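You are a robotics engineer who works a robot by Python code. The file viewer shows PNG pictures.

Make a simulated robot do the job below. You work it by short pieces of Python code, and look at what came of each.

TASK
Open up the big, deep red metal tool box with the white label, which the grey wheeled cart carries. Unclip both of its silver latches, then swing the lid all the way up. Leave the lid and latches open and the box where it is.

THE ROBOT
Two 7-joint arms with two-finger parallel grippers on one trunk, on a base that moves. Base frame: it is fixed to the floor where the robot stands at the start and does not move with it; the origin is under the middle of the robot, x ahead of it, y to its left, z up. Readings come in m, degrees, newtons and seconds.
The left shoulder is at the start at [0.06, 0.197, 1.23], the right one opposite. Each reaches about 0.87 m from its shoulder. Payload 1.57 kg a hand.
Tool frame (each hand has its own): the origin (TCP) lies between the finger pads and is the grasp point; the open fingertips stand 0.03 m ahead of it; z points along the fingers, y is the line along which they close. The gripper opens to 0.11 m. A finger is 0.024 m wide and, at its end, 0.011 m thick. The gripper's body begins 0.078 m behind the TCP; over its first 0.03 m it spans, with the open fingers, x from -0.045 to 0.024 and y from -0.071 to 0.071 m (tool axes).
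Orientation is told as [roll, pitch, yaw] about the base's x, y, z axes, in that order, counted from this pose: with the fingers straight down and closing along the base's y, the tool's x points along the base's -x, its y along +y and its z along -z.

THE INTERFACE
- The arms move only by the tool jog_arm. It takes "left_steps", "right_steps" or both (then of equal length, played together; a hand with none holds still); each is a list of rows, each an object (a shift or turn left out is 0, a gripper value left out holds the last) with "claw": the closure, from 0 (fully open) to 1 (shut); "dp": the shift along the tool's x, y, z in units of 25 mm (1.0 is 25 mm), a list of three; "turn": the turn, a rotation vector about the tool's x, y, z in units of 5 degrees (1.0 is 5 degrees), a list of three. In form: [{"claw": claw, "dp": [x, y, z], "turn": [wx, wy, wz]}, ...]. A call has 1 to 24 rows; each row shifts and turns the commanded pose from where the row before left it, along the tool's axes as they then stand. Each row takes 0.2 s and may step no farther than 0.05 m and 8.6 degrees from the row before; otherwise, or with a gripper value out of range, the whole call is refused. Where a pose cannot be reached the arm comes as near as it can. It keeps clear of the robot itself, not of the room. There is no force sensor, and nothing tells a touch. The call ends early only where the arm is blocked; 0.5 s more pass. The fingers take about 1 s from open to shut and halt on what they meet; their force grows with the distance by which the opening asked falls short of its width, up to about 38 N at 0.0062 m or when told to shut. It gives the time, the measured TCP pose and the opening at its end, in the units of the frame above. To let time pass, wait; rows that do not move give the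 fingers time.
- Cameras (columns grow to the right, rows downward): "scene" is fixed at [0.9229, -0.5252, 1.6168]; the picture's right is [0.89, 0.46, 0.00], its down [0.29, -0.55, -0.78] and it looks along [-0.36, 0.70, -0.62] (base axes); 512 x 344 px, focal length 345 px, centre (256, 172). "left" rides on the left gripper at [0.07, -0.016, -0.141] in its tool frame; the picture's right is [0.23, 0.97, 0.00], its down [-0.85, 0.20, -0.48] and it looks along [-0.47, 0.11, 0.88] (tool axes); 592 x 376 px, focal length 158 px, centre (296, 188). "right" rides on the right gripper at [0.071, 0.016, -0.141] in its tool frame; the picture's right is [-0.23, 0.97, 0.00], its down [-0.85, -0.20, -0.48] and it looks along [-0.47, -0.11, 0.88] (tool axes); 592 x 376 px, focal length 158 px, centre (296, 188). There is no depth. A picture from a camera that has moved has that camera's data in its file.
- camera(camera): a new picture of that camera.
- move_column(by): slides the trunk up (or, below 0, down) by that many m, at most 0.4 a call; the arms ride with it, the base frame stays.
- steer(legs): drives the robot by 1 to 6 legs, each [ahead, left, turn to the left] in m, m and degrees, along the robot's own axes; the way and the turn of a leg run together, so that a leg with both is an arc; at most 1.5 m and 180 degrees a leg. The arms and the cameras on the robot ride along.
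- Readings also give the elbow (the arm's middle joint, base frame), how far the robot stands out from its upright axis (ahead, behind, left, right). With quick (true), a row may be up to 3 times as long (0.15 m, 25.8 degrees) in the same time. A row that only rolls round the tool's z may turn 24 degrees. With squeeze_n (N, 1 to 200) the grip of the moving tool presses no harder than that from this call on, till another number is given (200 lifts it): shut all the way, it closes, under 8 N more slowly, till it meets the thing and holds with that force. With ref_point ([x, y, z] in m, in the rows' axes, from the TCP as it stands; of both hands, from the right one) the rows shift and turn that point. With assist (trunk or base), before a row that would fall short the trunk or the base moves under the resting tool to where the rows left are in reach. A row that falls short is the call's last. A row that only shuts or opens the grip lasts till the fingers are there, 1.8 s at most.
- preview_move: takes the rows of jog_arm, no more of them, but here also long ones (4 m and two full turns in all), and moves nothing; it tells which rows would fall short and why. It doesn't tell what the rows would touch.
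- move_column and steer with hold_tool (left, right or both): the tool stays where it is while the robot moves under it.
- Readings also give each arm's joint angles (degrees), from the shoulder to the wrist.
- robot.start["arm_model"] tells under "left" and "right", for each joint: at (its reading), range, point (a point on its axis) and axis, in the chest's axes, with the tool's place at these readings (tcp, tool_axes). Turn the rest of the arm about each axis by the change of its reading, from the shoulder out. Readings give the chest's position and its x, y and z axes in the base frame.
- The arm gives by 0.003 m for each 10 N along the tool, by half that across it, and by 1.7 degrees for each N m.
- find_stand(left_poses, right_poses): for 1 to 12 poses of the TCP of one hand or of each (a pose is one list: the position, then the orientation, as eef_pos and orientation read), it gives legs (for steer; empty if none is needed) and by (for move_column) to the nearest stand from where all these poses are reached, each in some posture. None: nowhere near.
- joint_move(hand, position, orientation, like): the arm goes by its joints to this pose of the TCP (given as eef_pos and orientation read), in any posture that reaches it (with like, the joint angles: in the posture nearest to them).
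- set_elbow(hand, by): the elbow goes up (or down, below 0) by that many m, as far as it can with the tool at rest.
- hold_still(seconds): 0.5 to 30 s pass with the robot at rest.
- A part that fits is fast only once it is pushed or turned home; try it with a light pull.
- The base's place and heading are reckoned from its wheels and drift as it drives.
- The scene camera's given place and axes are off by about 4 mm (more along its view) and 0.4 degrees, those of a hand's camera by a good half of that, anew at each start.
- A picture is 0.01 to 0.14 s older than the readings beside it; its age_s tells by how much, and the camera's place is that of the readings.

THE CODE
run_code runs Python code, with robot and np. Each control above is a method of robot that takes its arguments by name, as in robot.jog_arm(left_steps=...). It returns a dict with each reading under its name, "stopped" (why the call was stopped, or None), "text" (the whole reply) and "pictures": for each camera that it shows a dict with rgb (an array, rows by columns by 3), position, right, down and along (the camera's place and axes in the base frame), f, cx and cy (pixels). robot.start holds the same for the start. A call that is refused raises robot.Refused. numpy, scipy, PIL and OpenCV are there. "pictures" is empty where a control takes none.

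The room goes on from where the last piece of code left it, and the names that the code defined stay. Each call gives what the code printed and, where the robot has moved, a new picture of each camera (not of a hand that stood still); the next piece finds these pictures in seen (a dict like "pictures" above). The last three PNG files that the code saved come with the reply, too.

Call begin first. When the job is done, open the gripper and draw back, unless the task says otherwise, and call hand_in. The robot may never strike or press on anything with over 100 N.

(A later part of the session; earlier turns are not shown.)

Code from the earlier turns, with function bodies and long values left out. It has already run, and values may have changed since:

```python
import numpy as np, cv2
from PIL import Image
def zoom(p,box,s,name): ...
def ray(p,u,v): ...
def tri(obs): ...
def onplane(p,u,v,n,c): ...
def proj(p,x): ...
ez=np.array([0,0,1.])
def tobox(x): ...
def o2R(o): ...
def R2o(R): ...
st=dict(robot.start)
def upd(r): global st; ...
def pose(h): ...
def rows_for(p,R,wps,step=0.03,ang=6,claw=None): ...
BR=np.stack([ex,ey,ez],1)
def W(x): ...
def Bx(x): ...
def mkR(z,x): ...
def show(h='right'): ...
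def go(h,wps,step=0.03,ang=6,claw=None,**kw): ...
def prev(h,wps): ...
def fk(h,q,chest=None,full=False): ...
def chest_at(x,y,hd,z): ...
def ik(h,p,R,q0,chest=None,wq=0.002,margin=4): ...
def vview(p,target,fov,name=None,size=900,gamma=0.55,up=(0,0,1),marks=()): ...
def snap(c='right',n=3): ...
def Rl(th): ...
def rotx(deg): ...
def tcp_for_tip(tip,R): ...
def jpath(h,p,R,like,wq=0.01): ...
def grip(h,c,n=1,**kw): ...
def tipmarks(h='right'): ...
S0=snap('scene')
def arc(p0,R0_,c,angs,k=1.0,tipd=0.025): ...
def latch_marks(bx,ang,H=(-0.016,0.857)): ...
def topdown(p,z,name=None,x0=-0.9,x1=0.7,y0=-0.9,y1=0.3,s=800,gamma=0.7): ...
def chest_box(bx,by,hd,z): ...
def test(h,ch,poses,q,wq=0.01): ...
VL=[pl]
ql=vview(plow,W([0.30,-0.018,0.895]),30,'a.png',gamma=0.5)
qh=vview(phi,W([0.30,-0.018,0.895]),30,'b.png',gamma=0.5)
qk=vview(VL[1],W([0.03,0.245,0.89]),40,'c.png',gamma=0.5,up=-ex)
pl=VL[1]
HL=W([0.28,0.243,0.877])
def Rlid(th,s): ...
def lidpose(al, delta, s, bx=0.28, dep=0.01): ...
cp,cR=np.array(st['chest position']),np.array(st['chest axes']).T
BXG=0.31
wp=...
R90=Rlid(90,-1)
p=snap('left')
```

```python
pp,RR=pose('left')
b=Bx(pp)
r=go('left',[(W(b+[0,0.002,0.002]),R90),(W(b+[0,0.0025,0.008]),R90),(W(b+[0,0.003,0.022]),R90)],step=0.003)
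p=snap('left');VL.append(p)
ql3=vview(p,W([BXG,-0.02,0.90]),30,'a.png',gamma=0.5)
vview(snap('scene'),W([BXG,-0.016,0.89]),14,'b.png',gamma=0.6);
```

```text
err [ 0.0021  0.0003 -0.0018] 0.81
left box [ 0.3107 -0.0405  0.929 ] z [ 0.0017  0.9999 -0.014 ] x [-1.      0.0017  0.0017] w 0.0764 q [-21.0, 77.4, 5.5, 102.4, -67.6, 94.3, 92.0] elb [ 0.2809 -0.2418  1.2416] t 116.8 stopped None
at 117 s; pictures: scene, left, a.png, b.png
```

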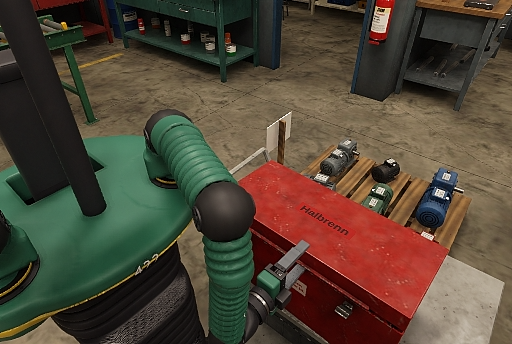

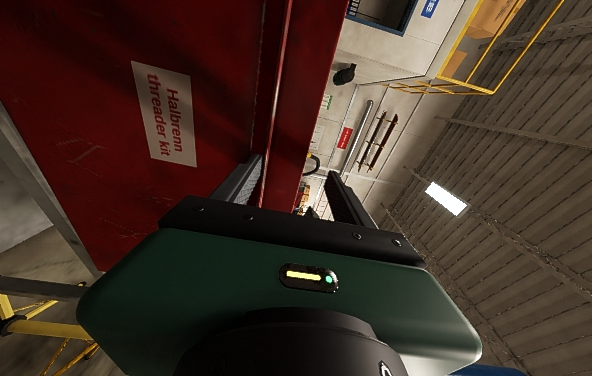

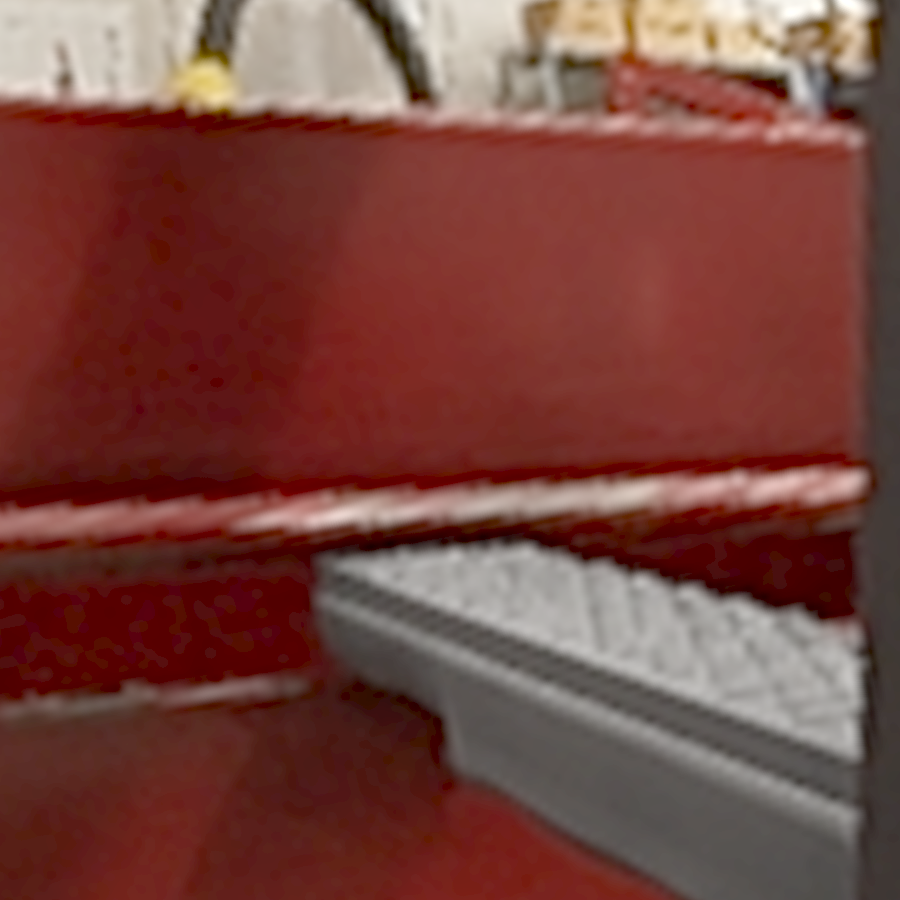

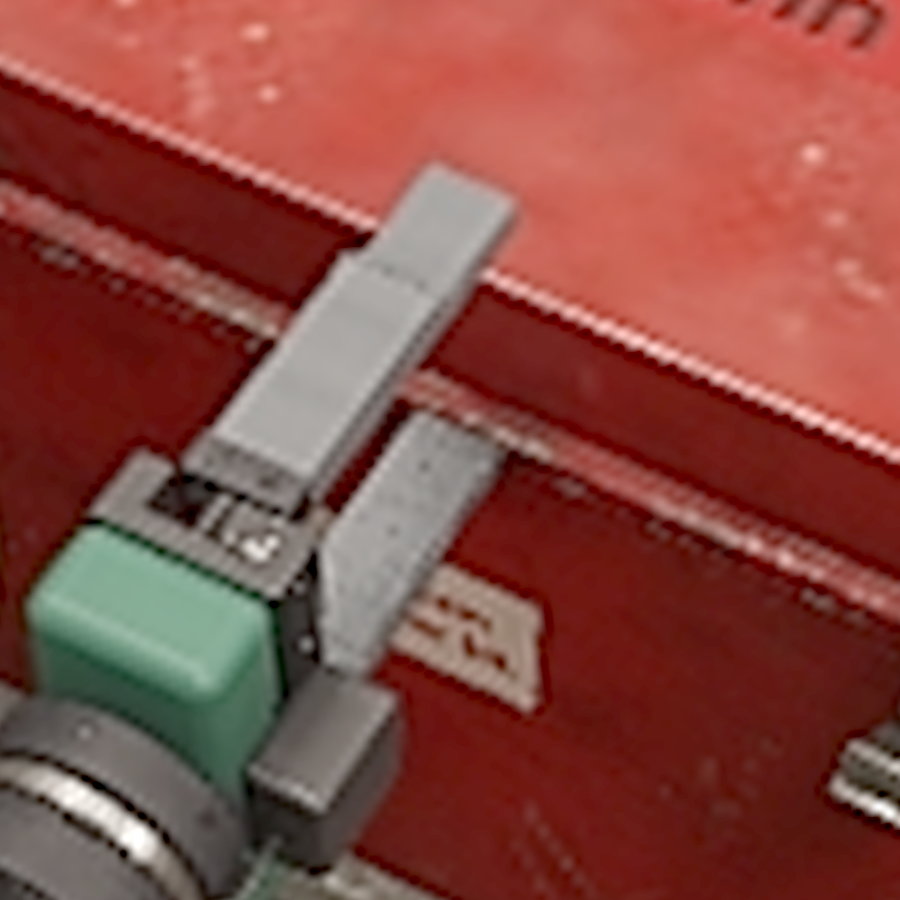

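```python
pp,RR=pose('left');b=Bx(pp)
r=go('left',[(W(b+[0,0.004,0.020]),RR)],step=0.004)
pp,RR=pose('left');b=Bx(pp)
r=go('left',[(W(b+[0,0.018,0.002]),RR)],step=0.003)
p=snap('left');VL.append(p)
ql3=vview(p,W([BXG,-0.01,0.925]),40,'a.png',gamma=0.5)
def drift(ps):
    out=[]
    for nm,(x0,y0,x1,y1) in dict(label=(275,262,312,300),latch=(330,298,358,324),cartR=(485,268,511,300),cartL=(200,245,222,275),handle=(255,143,275,160)).items():
        A=cv2.cvtColor(Sref['rgb'],cv2.COLOR_RGB2GRAY)[y0:y1,x0:x1].astype('f4');B=cv2.cvtColor(ps['rgb'],cv2.COLOR_RGB2GRAY)[y0:y1,x0:x1].astype('f4')
        (dx,dy),c=cv2.phaseCorrelate(A,B,cv2.createHanningWindow(A.shape[::-1],cv2.CV_32F));out.append((nm,round(dx,1),round(dy,1),round(c,2)))
    print(out)
Sref=S0;ps=snap('scene');drift(ps)
vview(ps,W([BXG,-0.016,0.90]),14,'b.png',gamma=0.6);
```

```text
err [-0.0005 -0.0024  0.0003] 0.1
left box [ 0.3108 -0.0389  0.9493] z [ 0.0034  0.9999 -0.014 ] x [-1.      0.0034  0.0017] w 0.0763 q [-20.9, 73.7, 5.3, 105.8, -67.5, 94.1, 91.6] elb [ 0.2809 -0.2394  1.26  ] t 118.3 stopped None
err [-0.0037 -0.0138  0.0001] 1.45
left box [ 0.3104 -0.0352  0.9514] z [ 0.0087  0.9992 -0.0384] x [-1.      0.0087 -0.0017] w 0.076 q [-19.0, 72.2, 5.7, 108.0, -69.4, 92.4, 92.2] elb [ 0.2814 -0.2321  1.2716] t 120.0 stopped None
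[('label', -0.5, -0.1, 0.21), ('latch', -19.3, 15.7, 0.1), ('cartR', 0.5, 0.1, 0.99), ('cartL', -0.3, 0.4, 0.49), ('handle', -0.0, -0.1, 1.0)]
at 120 s; pictures: scene, right, left, a.png, b.png
```

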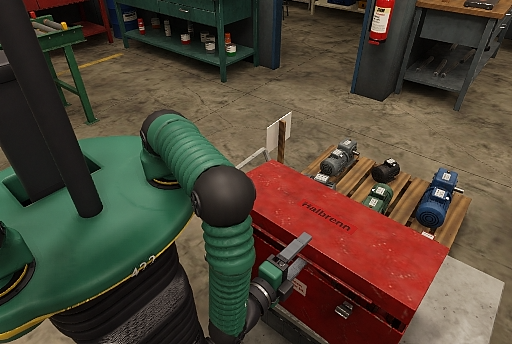

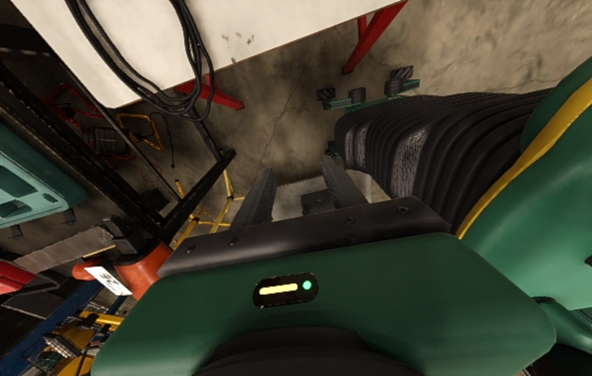

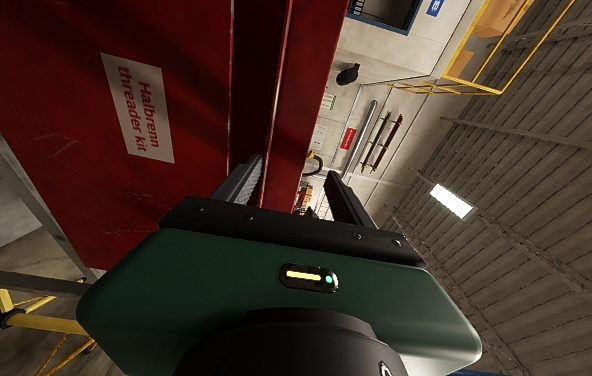

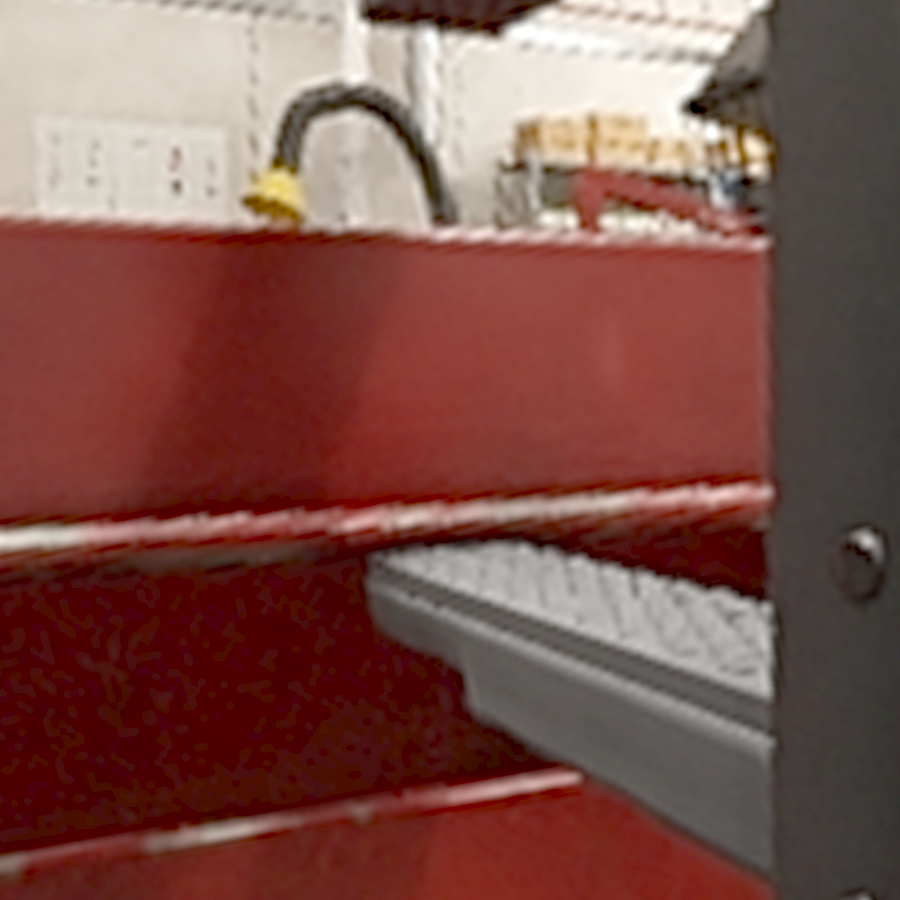

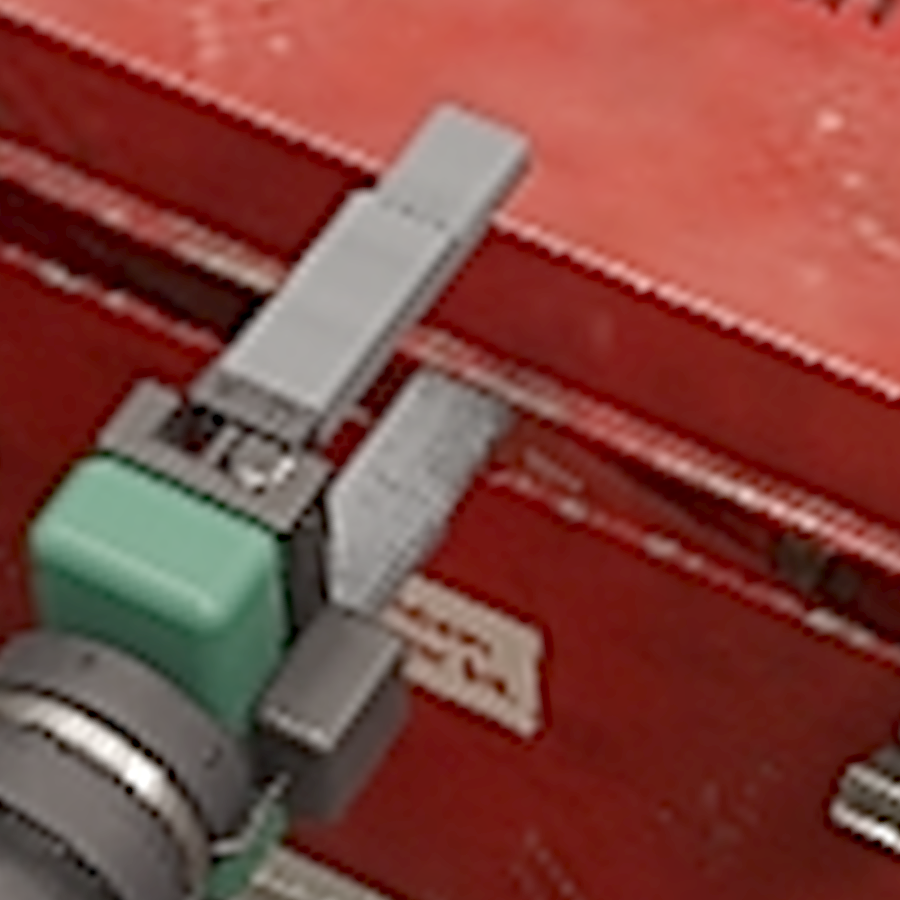

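```python
print(st['chest position'],st['chest axes'])
for i in range(3):
    r=upd(robot.jog_arm(left_steps=[{'dp':[0,0,-0.002/0.025]}]*2))
    pp,RR=pose('left');print(Bx(pp),BR.T@RR[:,2],Bx(st['chest position']),st['left_width'])
    if Bx(pp)[1]<-0.0405: break
p=snap('left');VL.append(p)
ql3=vview(p,W([0.24,-0.01,0.915]),30,'a.png',gamma=0.45)
ps=snap('scene');drift(ps)
```

```text
[0.3425, -0.2259, 1.2084] [[0.9711, -0.2388, -0.0028], [0.2388, 0.971, 0.0078], [0.0008, -0.0082, 1.0]]
[ 0.3105 -0.0352  0.9512] [ 0.0087  0.9992 -0.0401] [-0.0625 -0.3304  1.2091] 0.076
[ 0.3094 -0.0363  0.9501] [ 0.0069  0.9994 -0.0349] [-0.0621 -0.3288  1.2093] 0.0762
[ 0.3108 -0.0358  0.9495] [ 0.0034  0.9997 -0.0262] [-0.0628 -0.3266  1.2081] 0.0763
[('label', -0.6, 0.1, 0.22), ('latch', -18.7, 15.9, 0.08), ('cartR', 0.6, 0.0, 1.0), ('cartL', -1.2, -0.1, 0.39), ('handle', 0.0, -0.1, 1.01)]
at 122 s; pictures: scene, right, a.png
```

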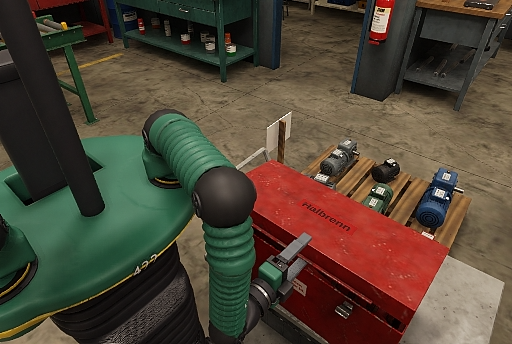

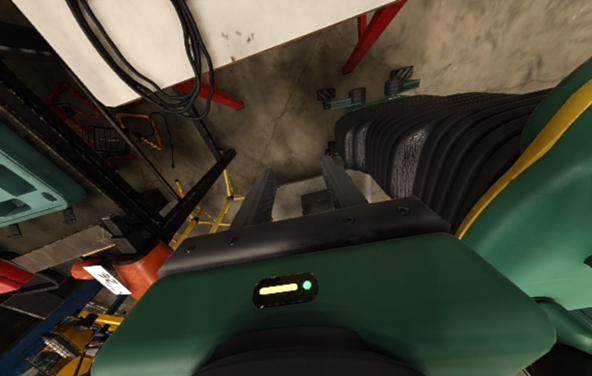

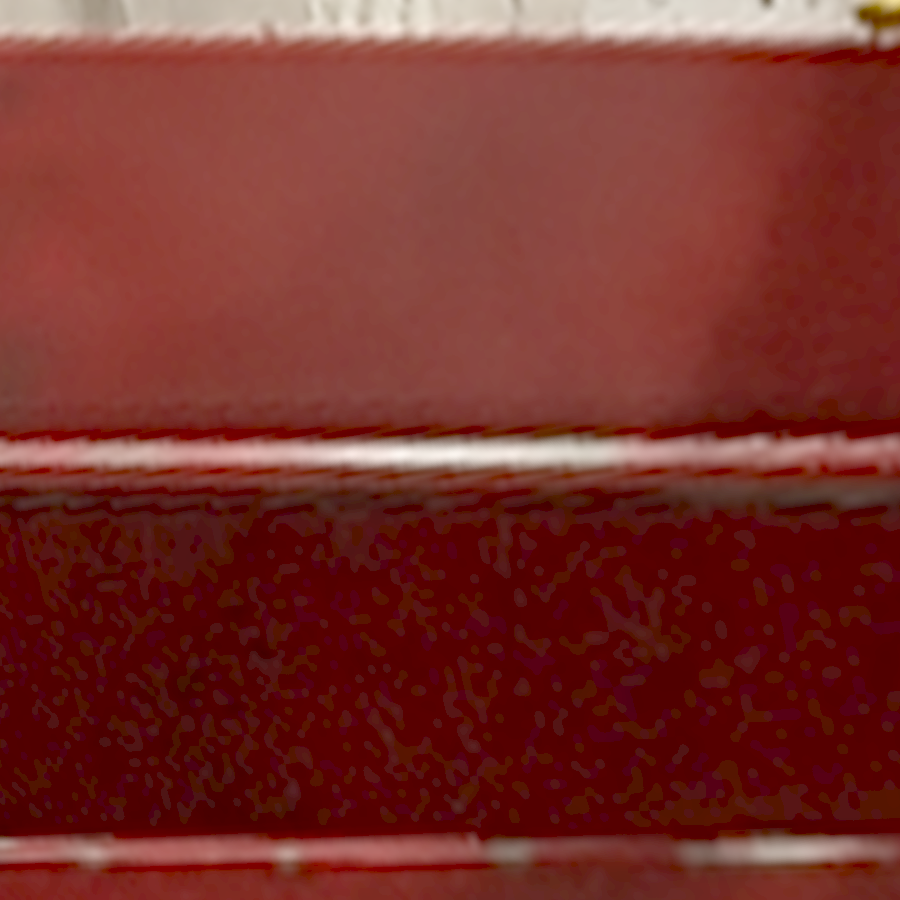

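```python
pp,RR=pose('left')
c0=pp+RR@np.array([0,-0.038,0.022])
def about(c,R): return c-R@np.array([0,-0.038,0.022])
wps=[]
for t in (1.25,2.5,3.75,5):
    c=HL+rotx(-t)@(c0-HL);wps.append((about(c,RR),RR))
for t in np.arange(4,32.1,4):
    R=rotx(-t)@RR;wps.append((about(c,R),R))
r=go('left',wps)
print(Bx(st['chest position']))
p=snap('left');VL.append(p)
ql3=vview(p,W([BXG,-0.01,0.94]),40,'a.png',gamma=0.5)
ps=snap('scene')
Image.fromarray(np.hstack([vview(S0,W([0.42,0,0.8]),26,size=700,gamma=0.6)['rgb'],vview(ps,W([0.42,0,0.8]),26,size=700,gamma=0.6)['rgb']])).save('b.png')
```

```text
err [-0.0004  0.0007  0.003 ] 0.94
left box [ 0.3102 -0.0077  0.9801] z [ 0.0057  0.8424 -0.5388] x [-1.      0.0034 -0.0052] w 0.0764 q [-4.0, 44.0, 11.6, 127.9, -74.9, 67.1, 83.1] elb [ 0.2368 -0.1518  1.4107] t 124.8 stopped None
[-0.0614 -0.326   1.2092]
at 125 s; pictures: scene, left, a.png, b.png
```

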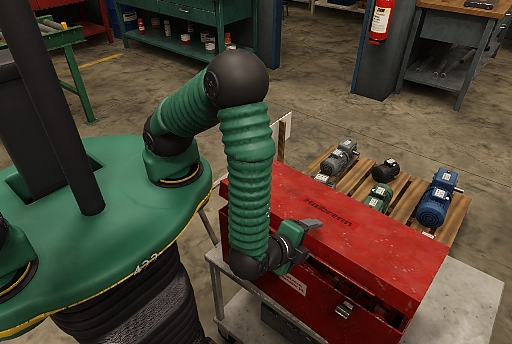

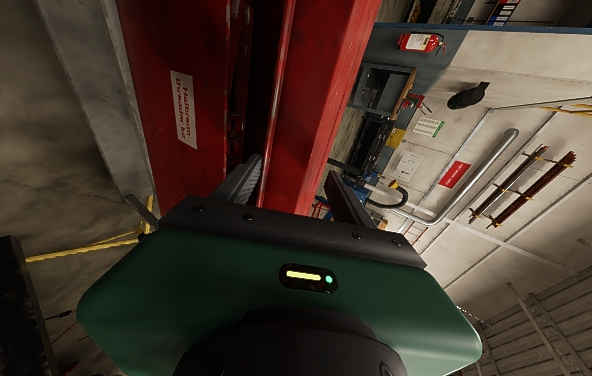

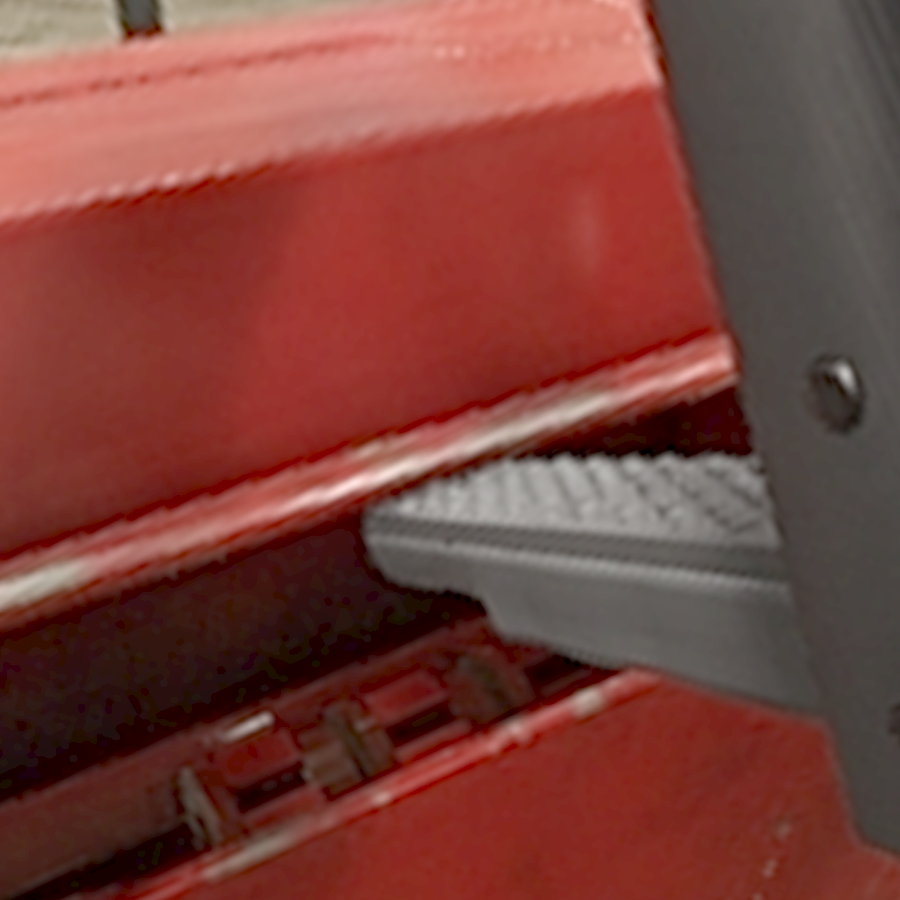

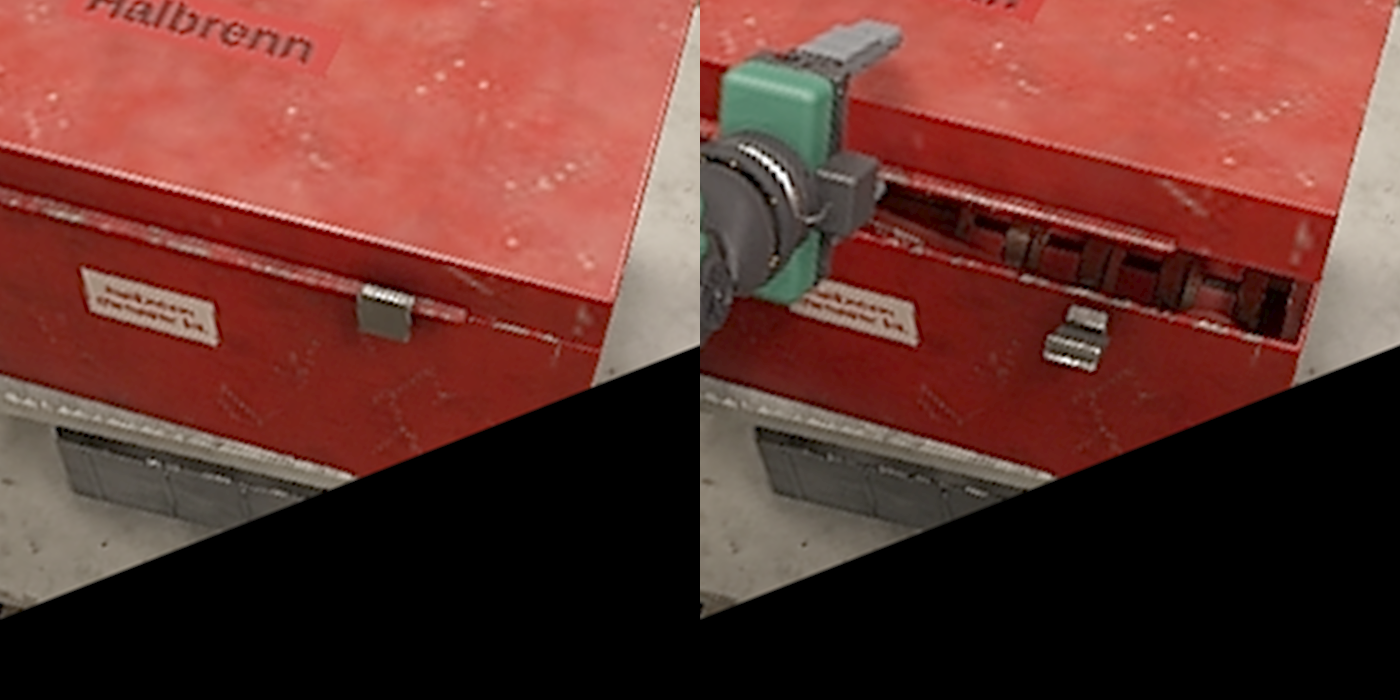

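```python
p0,R0_=pose('left')
for i in range(5):
    r=upd(robot.jog_arm(left_steps=[{'dp':[0,0,0.002/0.025]}]*2))
    pp,RR=pose('left');adv=(pp-p0)@R0_[:,2];print(i,'cmd',0.004*(i+1),'adv',round(adv,4),Bx(pp),(BR.T@RR[:,2]),Bx(st['chest position'])[1].round(4),st['left_width'])
    if 0.004*(i+1)-adv>0.009: break
p=snap('left');VL.append(p)
ql3=vview(p,W([BXG,-0.01,0.94]),40,'a.png',gamma=0.5)
```

```text
0 cmd 0.004 adv 0.0028 [ 0.3094 -0.0056  0.9782] [ 0.0072  0.8424 -0.5388] -0.3256 0.0764
1 cmd 0.008 adv 0.007 [ 0.3105 -0.0029  0.9747] [ 0.0053  0.8424 -0.5388] -0.3256 0.0764
2 cmd 0.012 adv 0.0121 [0.3099 0.0021 0.9729] [ 0.0029  0.8453 -0.5344] -0.3255 0.0764
3 cmd 0.016 adv 0.0164 [0.3104 0.0064 0.9716] [ 0.0029  0.8453 -0.5344] -0.3255 0.0764
4 cmd 0.02 adv 0.0203 [0.3105 0.0097 0.9695] [ 0.0062  0.8462 -0.5329] -0.327 0.0764
at 129 s; pictures: scene, left, a.png
```

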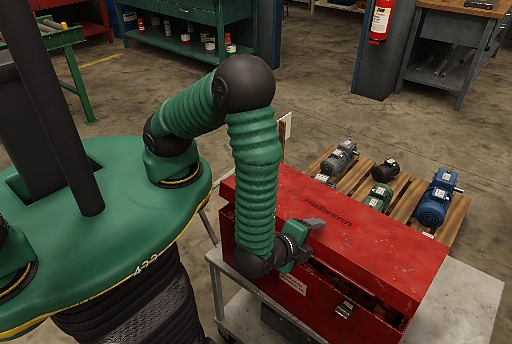

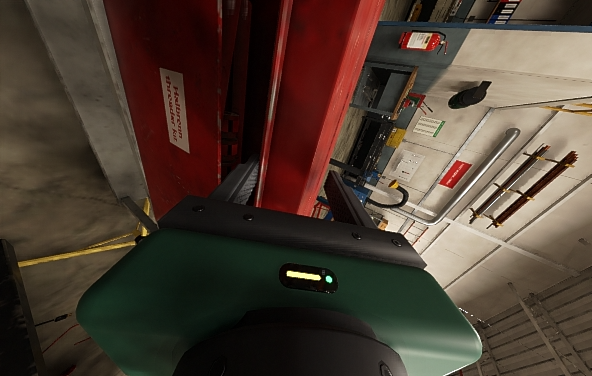

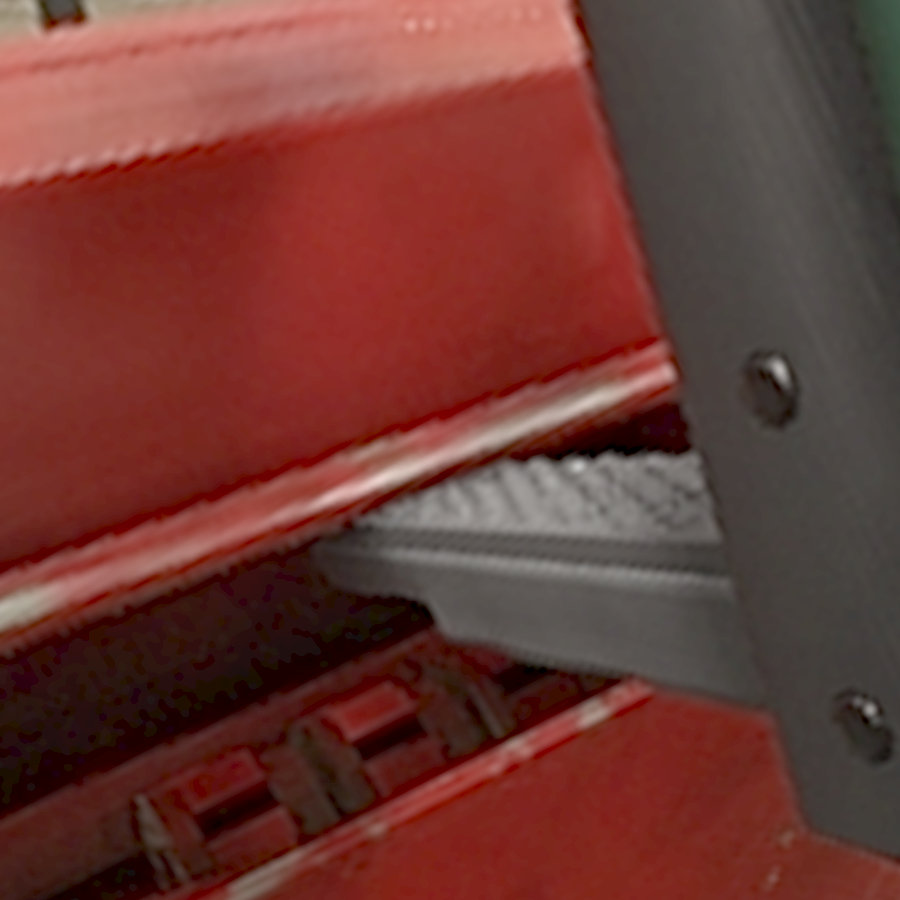

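```python
def padpt(q,u,v,sgn=-1):
    pp,RR=pose('left');n=RR[:,1];x=onplane(q,u,v,n,n@pp+sgn*st['left_width']/2);return RR.T@(x-pp),Bx(x)
print(padpt(ql3,350,524),padpt(ql3,505,460))
HL=W([BXG,0.245,0.877])
def lid_alpha(c):
    d=Bx(c)-Bx(HL);return np.degrees(np.arctan2(d[2],-d[1])),np.hypot(d[1],d[2])
pp,RR=pose('left')
off0=np.array([0,-0.038,0.0]);c0=pp+RR@off0;print(lid_alpha(c0))
wps=[]
for t in np.arange(1.5,9.1,1.5):
    c=HL+rotx(-t)@(c0-HL);R=rotx(-t*0.6)@RR;wps.append((c-R@off0,R))
pl_,Rl_=wps[-1]
wps+=[(pl_+Rl_[:,2]*s,Rl_) for s in (0.003,0.006,0.009,0.012)]
r=go('left',wps);print(Bx(st['chest position']))
p=snap('left');VL.append(p)
pp,RR=pose('left')
ql3=vview(p,pp,50,'a.png',gamma=0.5)
```

```text
(array([ 0.0205, -0.0382, -0.0108]), array([ 0.29  , -0.0197,  0.9428])) (array([-0.0032, -0.0382, -0.0075]), array([ 0.3137, -0.0171,  0.9412]))
(np.float64(13.285027678926046), np.float64(0.2626025144743742))
err [-0.0021 -0.005   0.0023] 0.38
left box [0.3097 0.0293 1.0017] z [ 0.0041  0.7891 -0.6143] x [-1.      0.0052  0.    ] w 0.0762 q [4.4, 35.2, 10.2, 131.9, -78.3, 59.3, 75.2] elb [ 0.2051 -0.1175  1.4425] t 131.3 stopped None
[-0.0637 -0.3308  1.2091]
at 131 s; pictures: scene, left, a.png
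```

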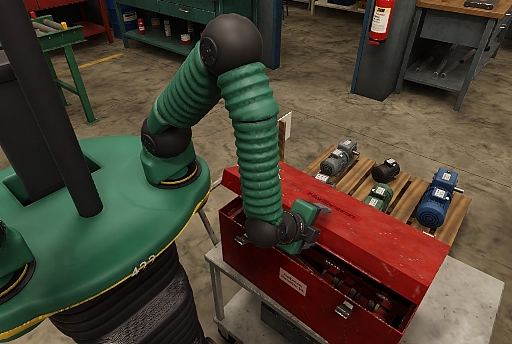

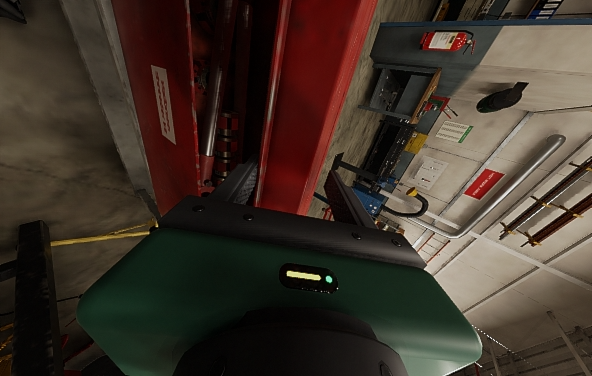

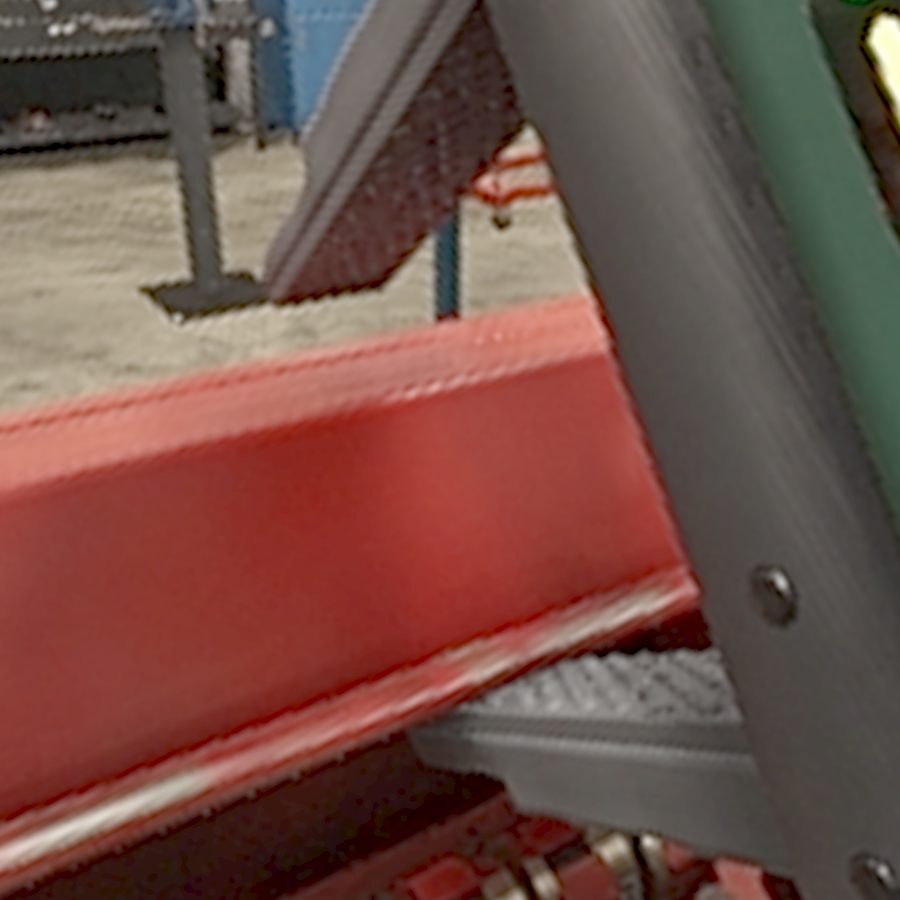

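```python
r=upd(robot.jog_arm(left_steps=[{'dp':[0,0,-0.003/0.025]}]))
def theta():
    z=BR.T@pose('left')[1][:,2];return np.degrees(np.arctan2(z[1],-z[2]))
def lid_state():
    pp,RR=pose('left');w=st['left_width']/2
    # where the lower pad's plane meets the circle of the rim
    ss=np.linspace(-0.06,0.05,221);rr=[lid_alpha(pp+RR@np.array([0,-w,s]))[1] for s in ss]
    s=ss[np.argmin(np.abs(np.array(rr)-0.2565))];al=lid_alpha(pp+RR@np.array([0,-w,s]))[0]
    print('alpha %.1f theta %.1f delta %.1f rim at tool z %.4f w %.4f chest y %.4f'%(al,theta(),theta()-90+al,s,2*w,Bx(st['chest position'])[1]));return al,s
def swing(al1,th1,step=1.5):
    al,s=lid_state();pp,RR=pose('left');off=np.array([0,-st['left_width']/2,s]);c0=pp+RR@off;th=theta()
    n=int(np.ceil(abs(al1-al)/step));wps=[]
    for f in np.arange(1,n+1)/n:
        c=HL+rotx(-(al1-al)*f)@(c0-HL);R=rotx((th1-th)*f)@RR;wps.append((c-R@off,R))
    r=go('left',wps);lid_state();return r
r=swing(50,40)
p=snap('left');VL.append(p);pp,RR=pose('left')
ql3=vview(p,pp,50,'a.png',gamma=0.5,up=RR[:,1])
```

```text
alpha 22.6 theta 52.8 delta -14.6 rim at tool z -0.0085 w 0.0761 chest y -0.3227
err [-0.0002 -0.0012  0.001 ] 0.25
left box [0.3099 0.1135 1.0925] z [-0.0047  0.6414 -0.7672] x [-1.     -0.0053  0.0017] w 0.0754 q [21.8, 13.1, 7.1, 129.3, -62.6, 46.4, 34.3] elb [ 0.0957 -0.0924  1.5077] t 136.1 stopped None
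alpha 50.0 theta 39.9 delta -0.1 rim at tool z -0.0070 w 0.0754 chest y -0.3231
at 136 s; pictures: scene, right, left, a.png
```

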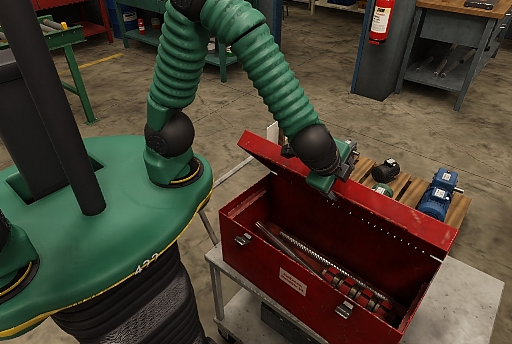

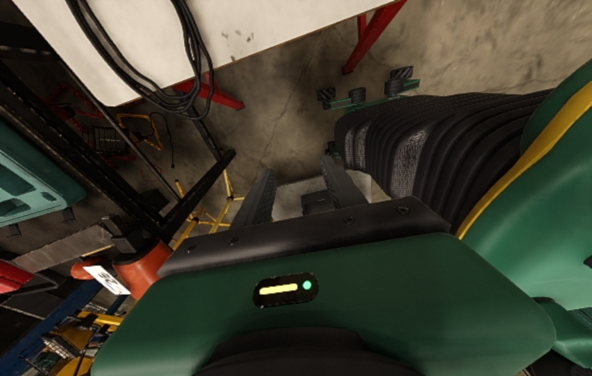

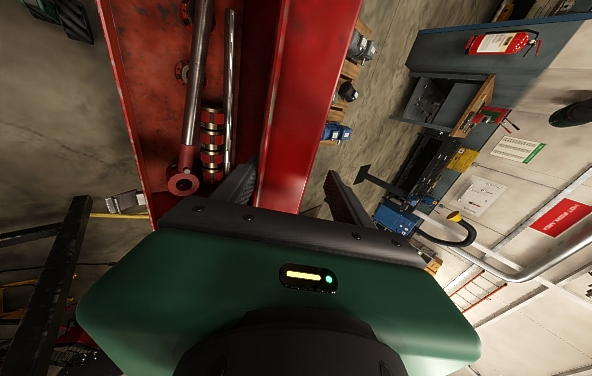

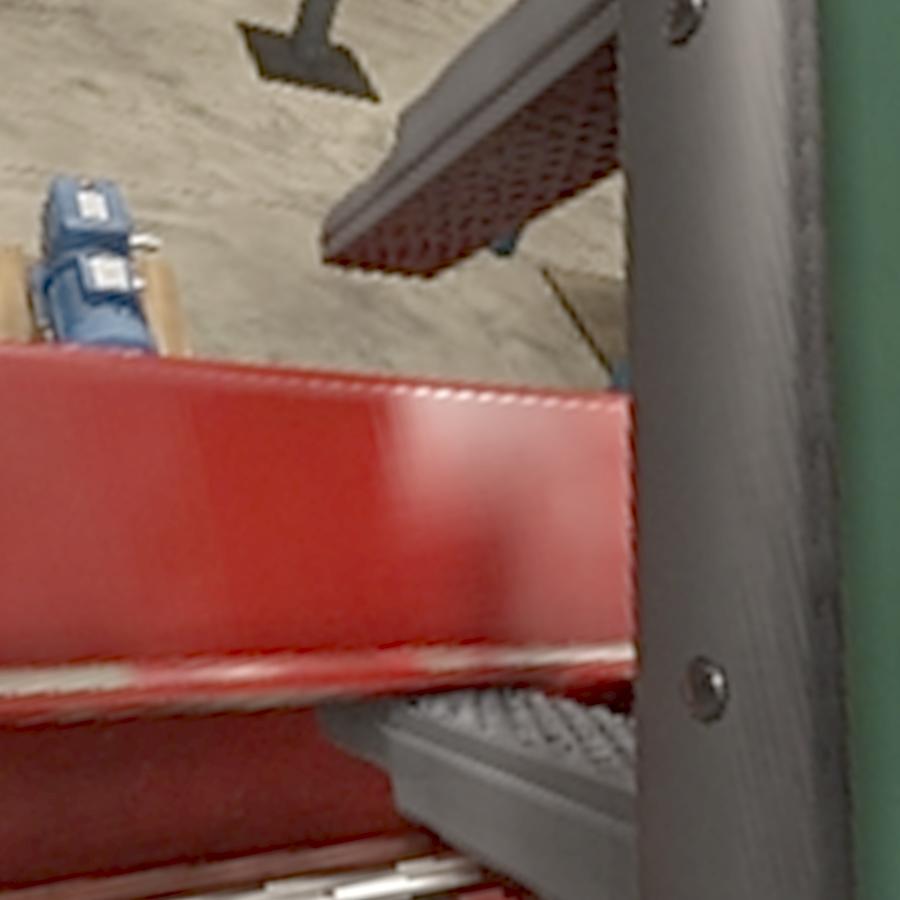

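```python
rows=[{'claw':0.32+0.18*(i+1)/4,'dp':[0,-0.0099/4/0.025,0]} for i in range(4)]
r=upd(robot.jog_arm(left_steps=rows));lid_state()
r=swing(72,22)
r=swing(86,10)
p=snap('left');VL.append(p);pp,RR=pose('left')
ql3=vview(p,pp,50,'a.png',gamma=0.5,up=RR[:,1])
```

```text
alpha 49.8 theta 40.0 delta -0.2 rim at tool z -0.0055 w 0.0554 chest y -0.3242
alpha 49.8 theta 40.0 delta -0.2 rim at tool z -0.0055 w 0.0554 chest y -0.3242
err [ 0.0009  0.0002 -0.0011] 0.34
left box [0.3087 0.194  1.125 ] z [ 0.0026  0.3762 -0.9265] x [-1.     -0.0018 -0.0035] w 0.055 q [42.3, 14.4, 6.6, 110.8, -28.0, 44.7, -17.3] elb [ 0.0812 -0.0523  1.5013] t 141.4 stopped None
alpha 72.0 theta 22.1 delta 4.1 rim at tool z -0.0070 w 0.0550 chest y -0.3223
alpha 72.0 theta 22.1 delta 4.1 rim at tool z -0.0070 w 0.0550 chest y -0.3223
err [0.0007 0.0029 0.0009] 0.46
left box [0.3087 0.2583 1.1318] z [-0.0009  0.1668 -0.986 ] x [-1.     -0.0053  0.    ] w 0.0553 q [54.5, 25.9, 8.6, 89.7, -12.1, 58.0, -40.5] elb [0.0975 0.003  1.474 ] t 143.8 stopped None
alpha 86.7 theta 9.6 delta 6.3 rim at tool z -0.0060 w 0.0553 chest y -0.3204
at 144 s; pictures: scene, left, a.png
```

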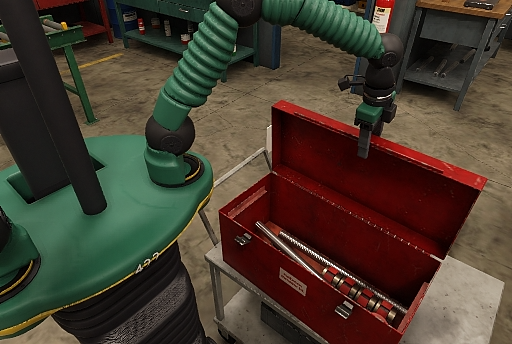

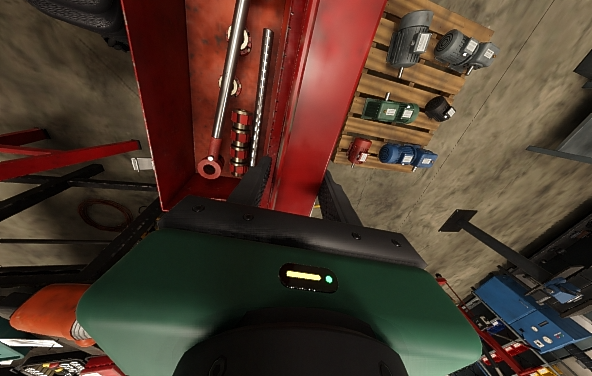

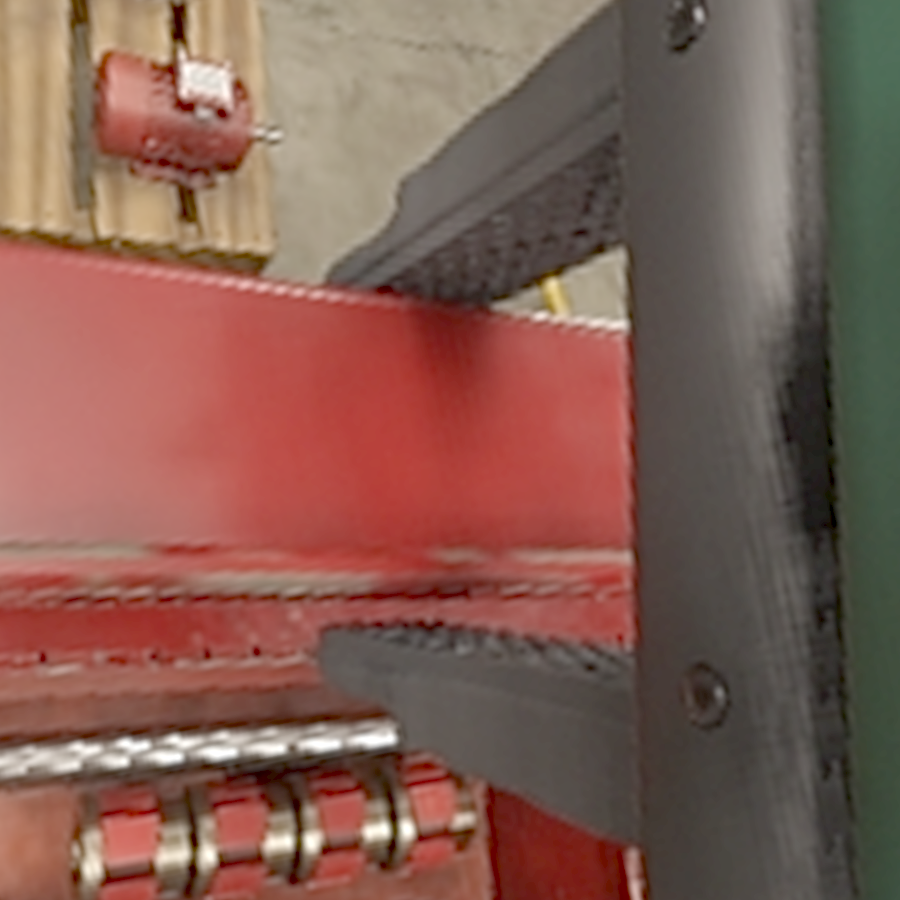

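```python
rows=[{'claw':0.5-0.3*(i+1)/6,'dp':[0,-0.0165/6/0.025,0]} for i in range(6)]
r=upd(robot.jog_arm(left_steps=rows))
RT=np.hypot(0.2565,0.047);AT=np.degrees(np.arctan2(0.047,0.2565))
def top_state():
    pp,RR=pose('left');w=st['left_width']/2
    ss=np.linspace(-0.06,0.05,221);rr=[lid_alpha(pp+RR@np.array([0,w,s]))[1] for s in ss]
    s=ss[np.argmin(np.abs(np.array(rr)-RT))];al=lid_alpha(pp+RR@np.array([0,w,s]))[0]-AT
    print('outer pad alpha %.1f theta %.1f edge at tool z %.4f w %.4f'%(al,theta(),s,2*w));return al,s
def lower_back(al1,th1,step=1.0):
    al,s=top_state();pp,RR=pose('left');off=np.array([0,st['left_width']/2,s]);c0=pp+RR@off;th=theta()
    n=int(np.ceil(abs(al1-al)/step));wps=[]
    for f in np.arange(1,n+1)/n:
        c=HL+rotx(-(al1-al)*f)@(c0-HL);R=rotx((th1-th)*f)@RR;wps.append((c-R@off,R))
    r=go('left',wps);top_state();return r
def look(name):
    p=snap('left',2);pp,RR=pose('left');al,s=top_state()
    return vview(p,pp,50,name,size=700,gamma=0.6,up=RR[:,1])
look('a.png')
r=lower_back(94,6);look('b.png')
r=lower_back(99,3);look('c.png');
```

```text
outer pad alpha 88.3 theta 9.7 edge at tool z 0.0020 w 0.0884
outer pad alpha 88.3 theta 9.7 edge at tool z 0.0020 w 0.0884
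err [-0.0007  0.0031  0.0008] 0.83
left box [0.3073 0.2685 1.1277] z [ 0.0089  0.1115 -0.9937] x [-1.      0.0017 -0.0087] w 0.0884 q [58.3, 29.1, 11.7, 85.5, -11.0, 61.2, -43.1] elb [0.0988 0.0238 1.4656] t 147.2 stopped None
outer pad alpha 94.7 theta 6.4 edge at tool z 0.0040 w 0.0884
outer pad alpha 94.7 theta 6.4 edge at tool z 0.0040 w 0.0884
outer pad alpha 94.7 theta 6.4 edge at tool z 0.0040 w 0.0884
err [0.0012 0.     0.0003] 0.43
left box [0.3085 0.2875 1.1248] z [ 0.0035  0.0471 -0.9989] x [-1.     -0.0001 -0.0035] w 0.0884 q [60.2, 34.4, 12.0, 77.2, -9.1, 66.8, -46.6] elb [0.104  0.0472 1.4495] t 148.6 stopped None
outer pad alpha 99.1 theta 2.7 edge at tool z 0.0040 w 0.0884
outer pad alpha 99.1 theta 2.7 edge at tool z 0.0040 w 0.0884
at 149 s; pictures: scene, left, a.png, b.png, c.png
```

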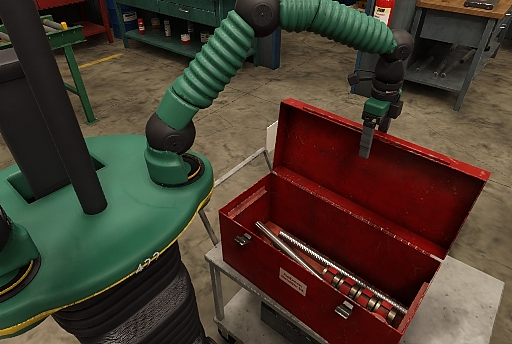

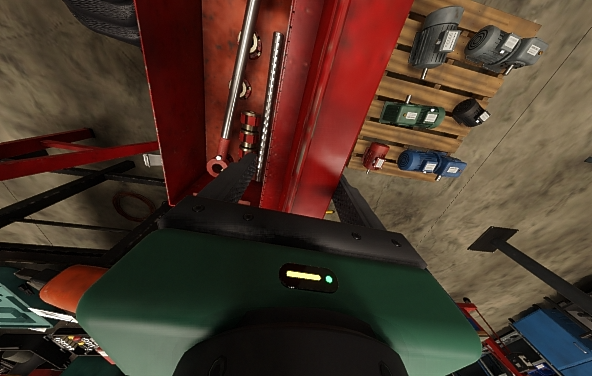

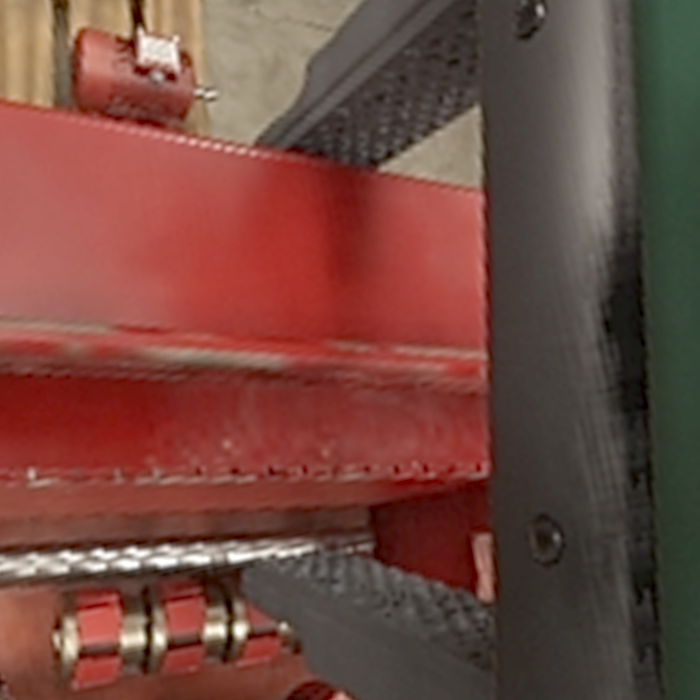

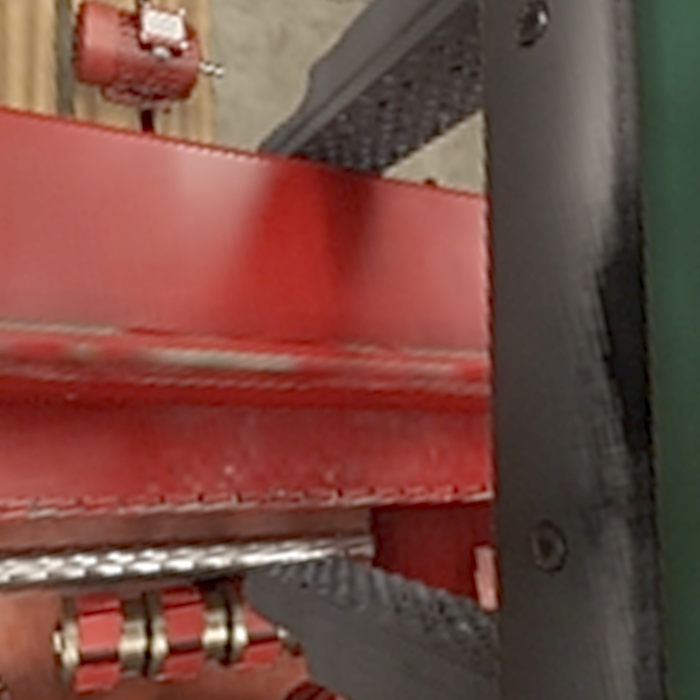

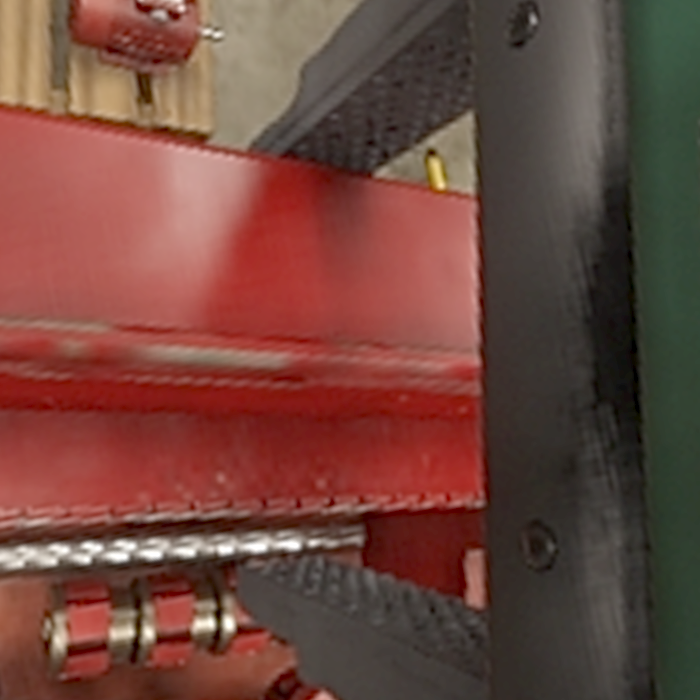

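```python
r=lower_back(105,-1);look('a.png');
```

```text
outer pad alpha 99.1 theta 2.7 edge at tool z 0.0040 w 0.0884
err [ 0.0004 -0.0009 -0.0005] 0.1
left box [0.3091 0.3119 1.1169] z [ 0.0052 -0.0175 -0.9998] x [-1.     -0.0001 -0.0052] w 0.0891 q [62.0, 41.4, 12.2, 66.4, -7.5, 73.4, -50.3] elb [0.1114 0.0719 1.4197] t 150.2 stopped None
outer pad alpha 104.9 theta -1.0 edge at tool z 0.0035 w 0.0891
outer pad alpha 104.9 theta -1.0 edge at tool z 0.0035 w 0.0891
at 150 s; pictures: scene, left, a.png
```

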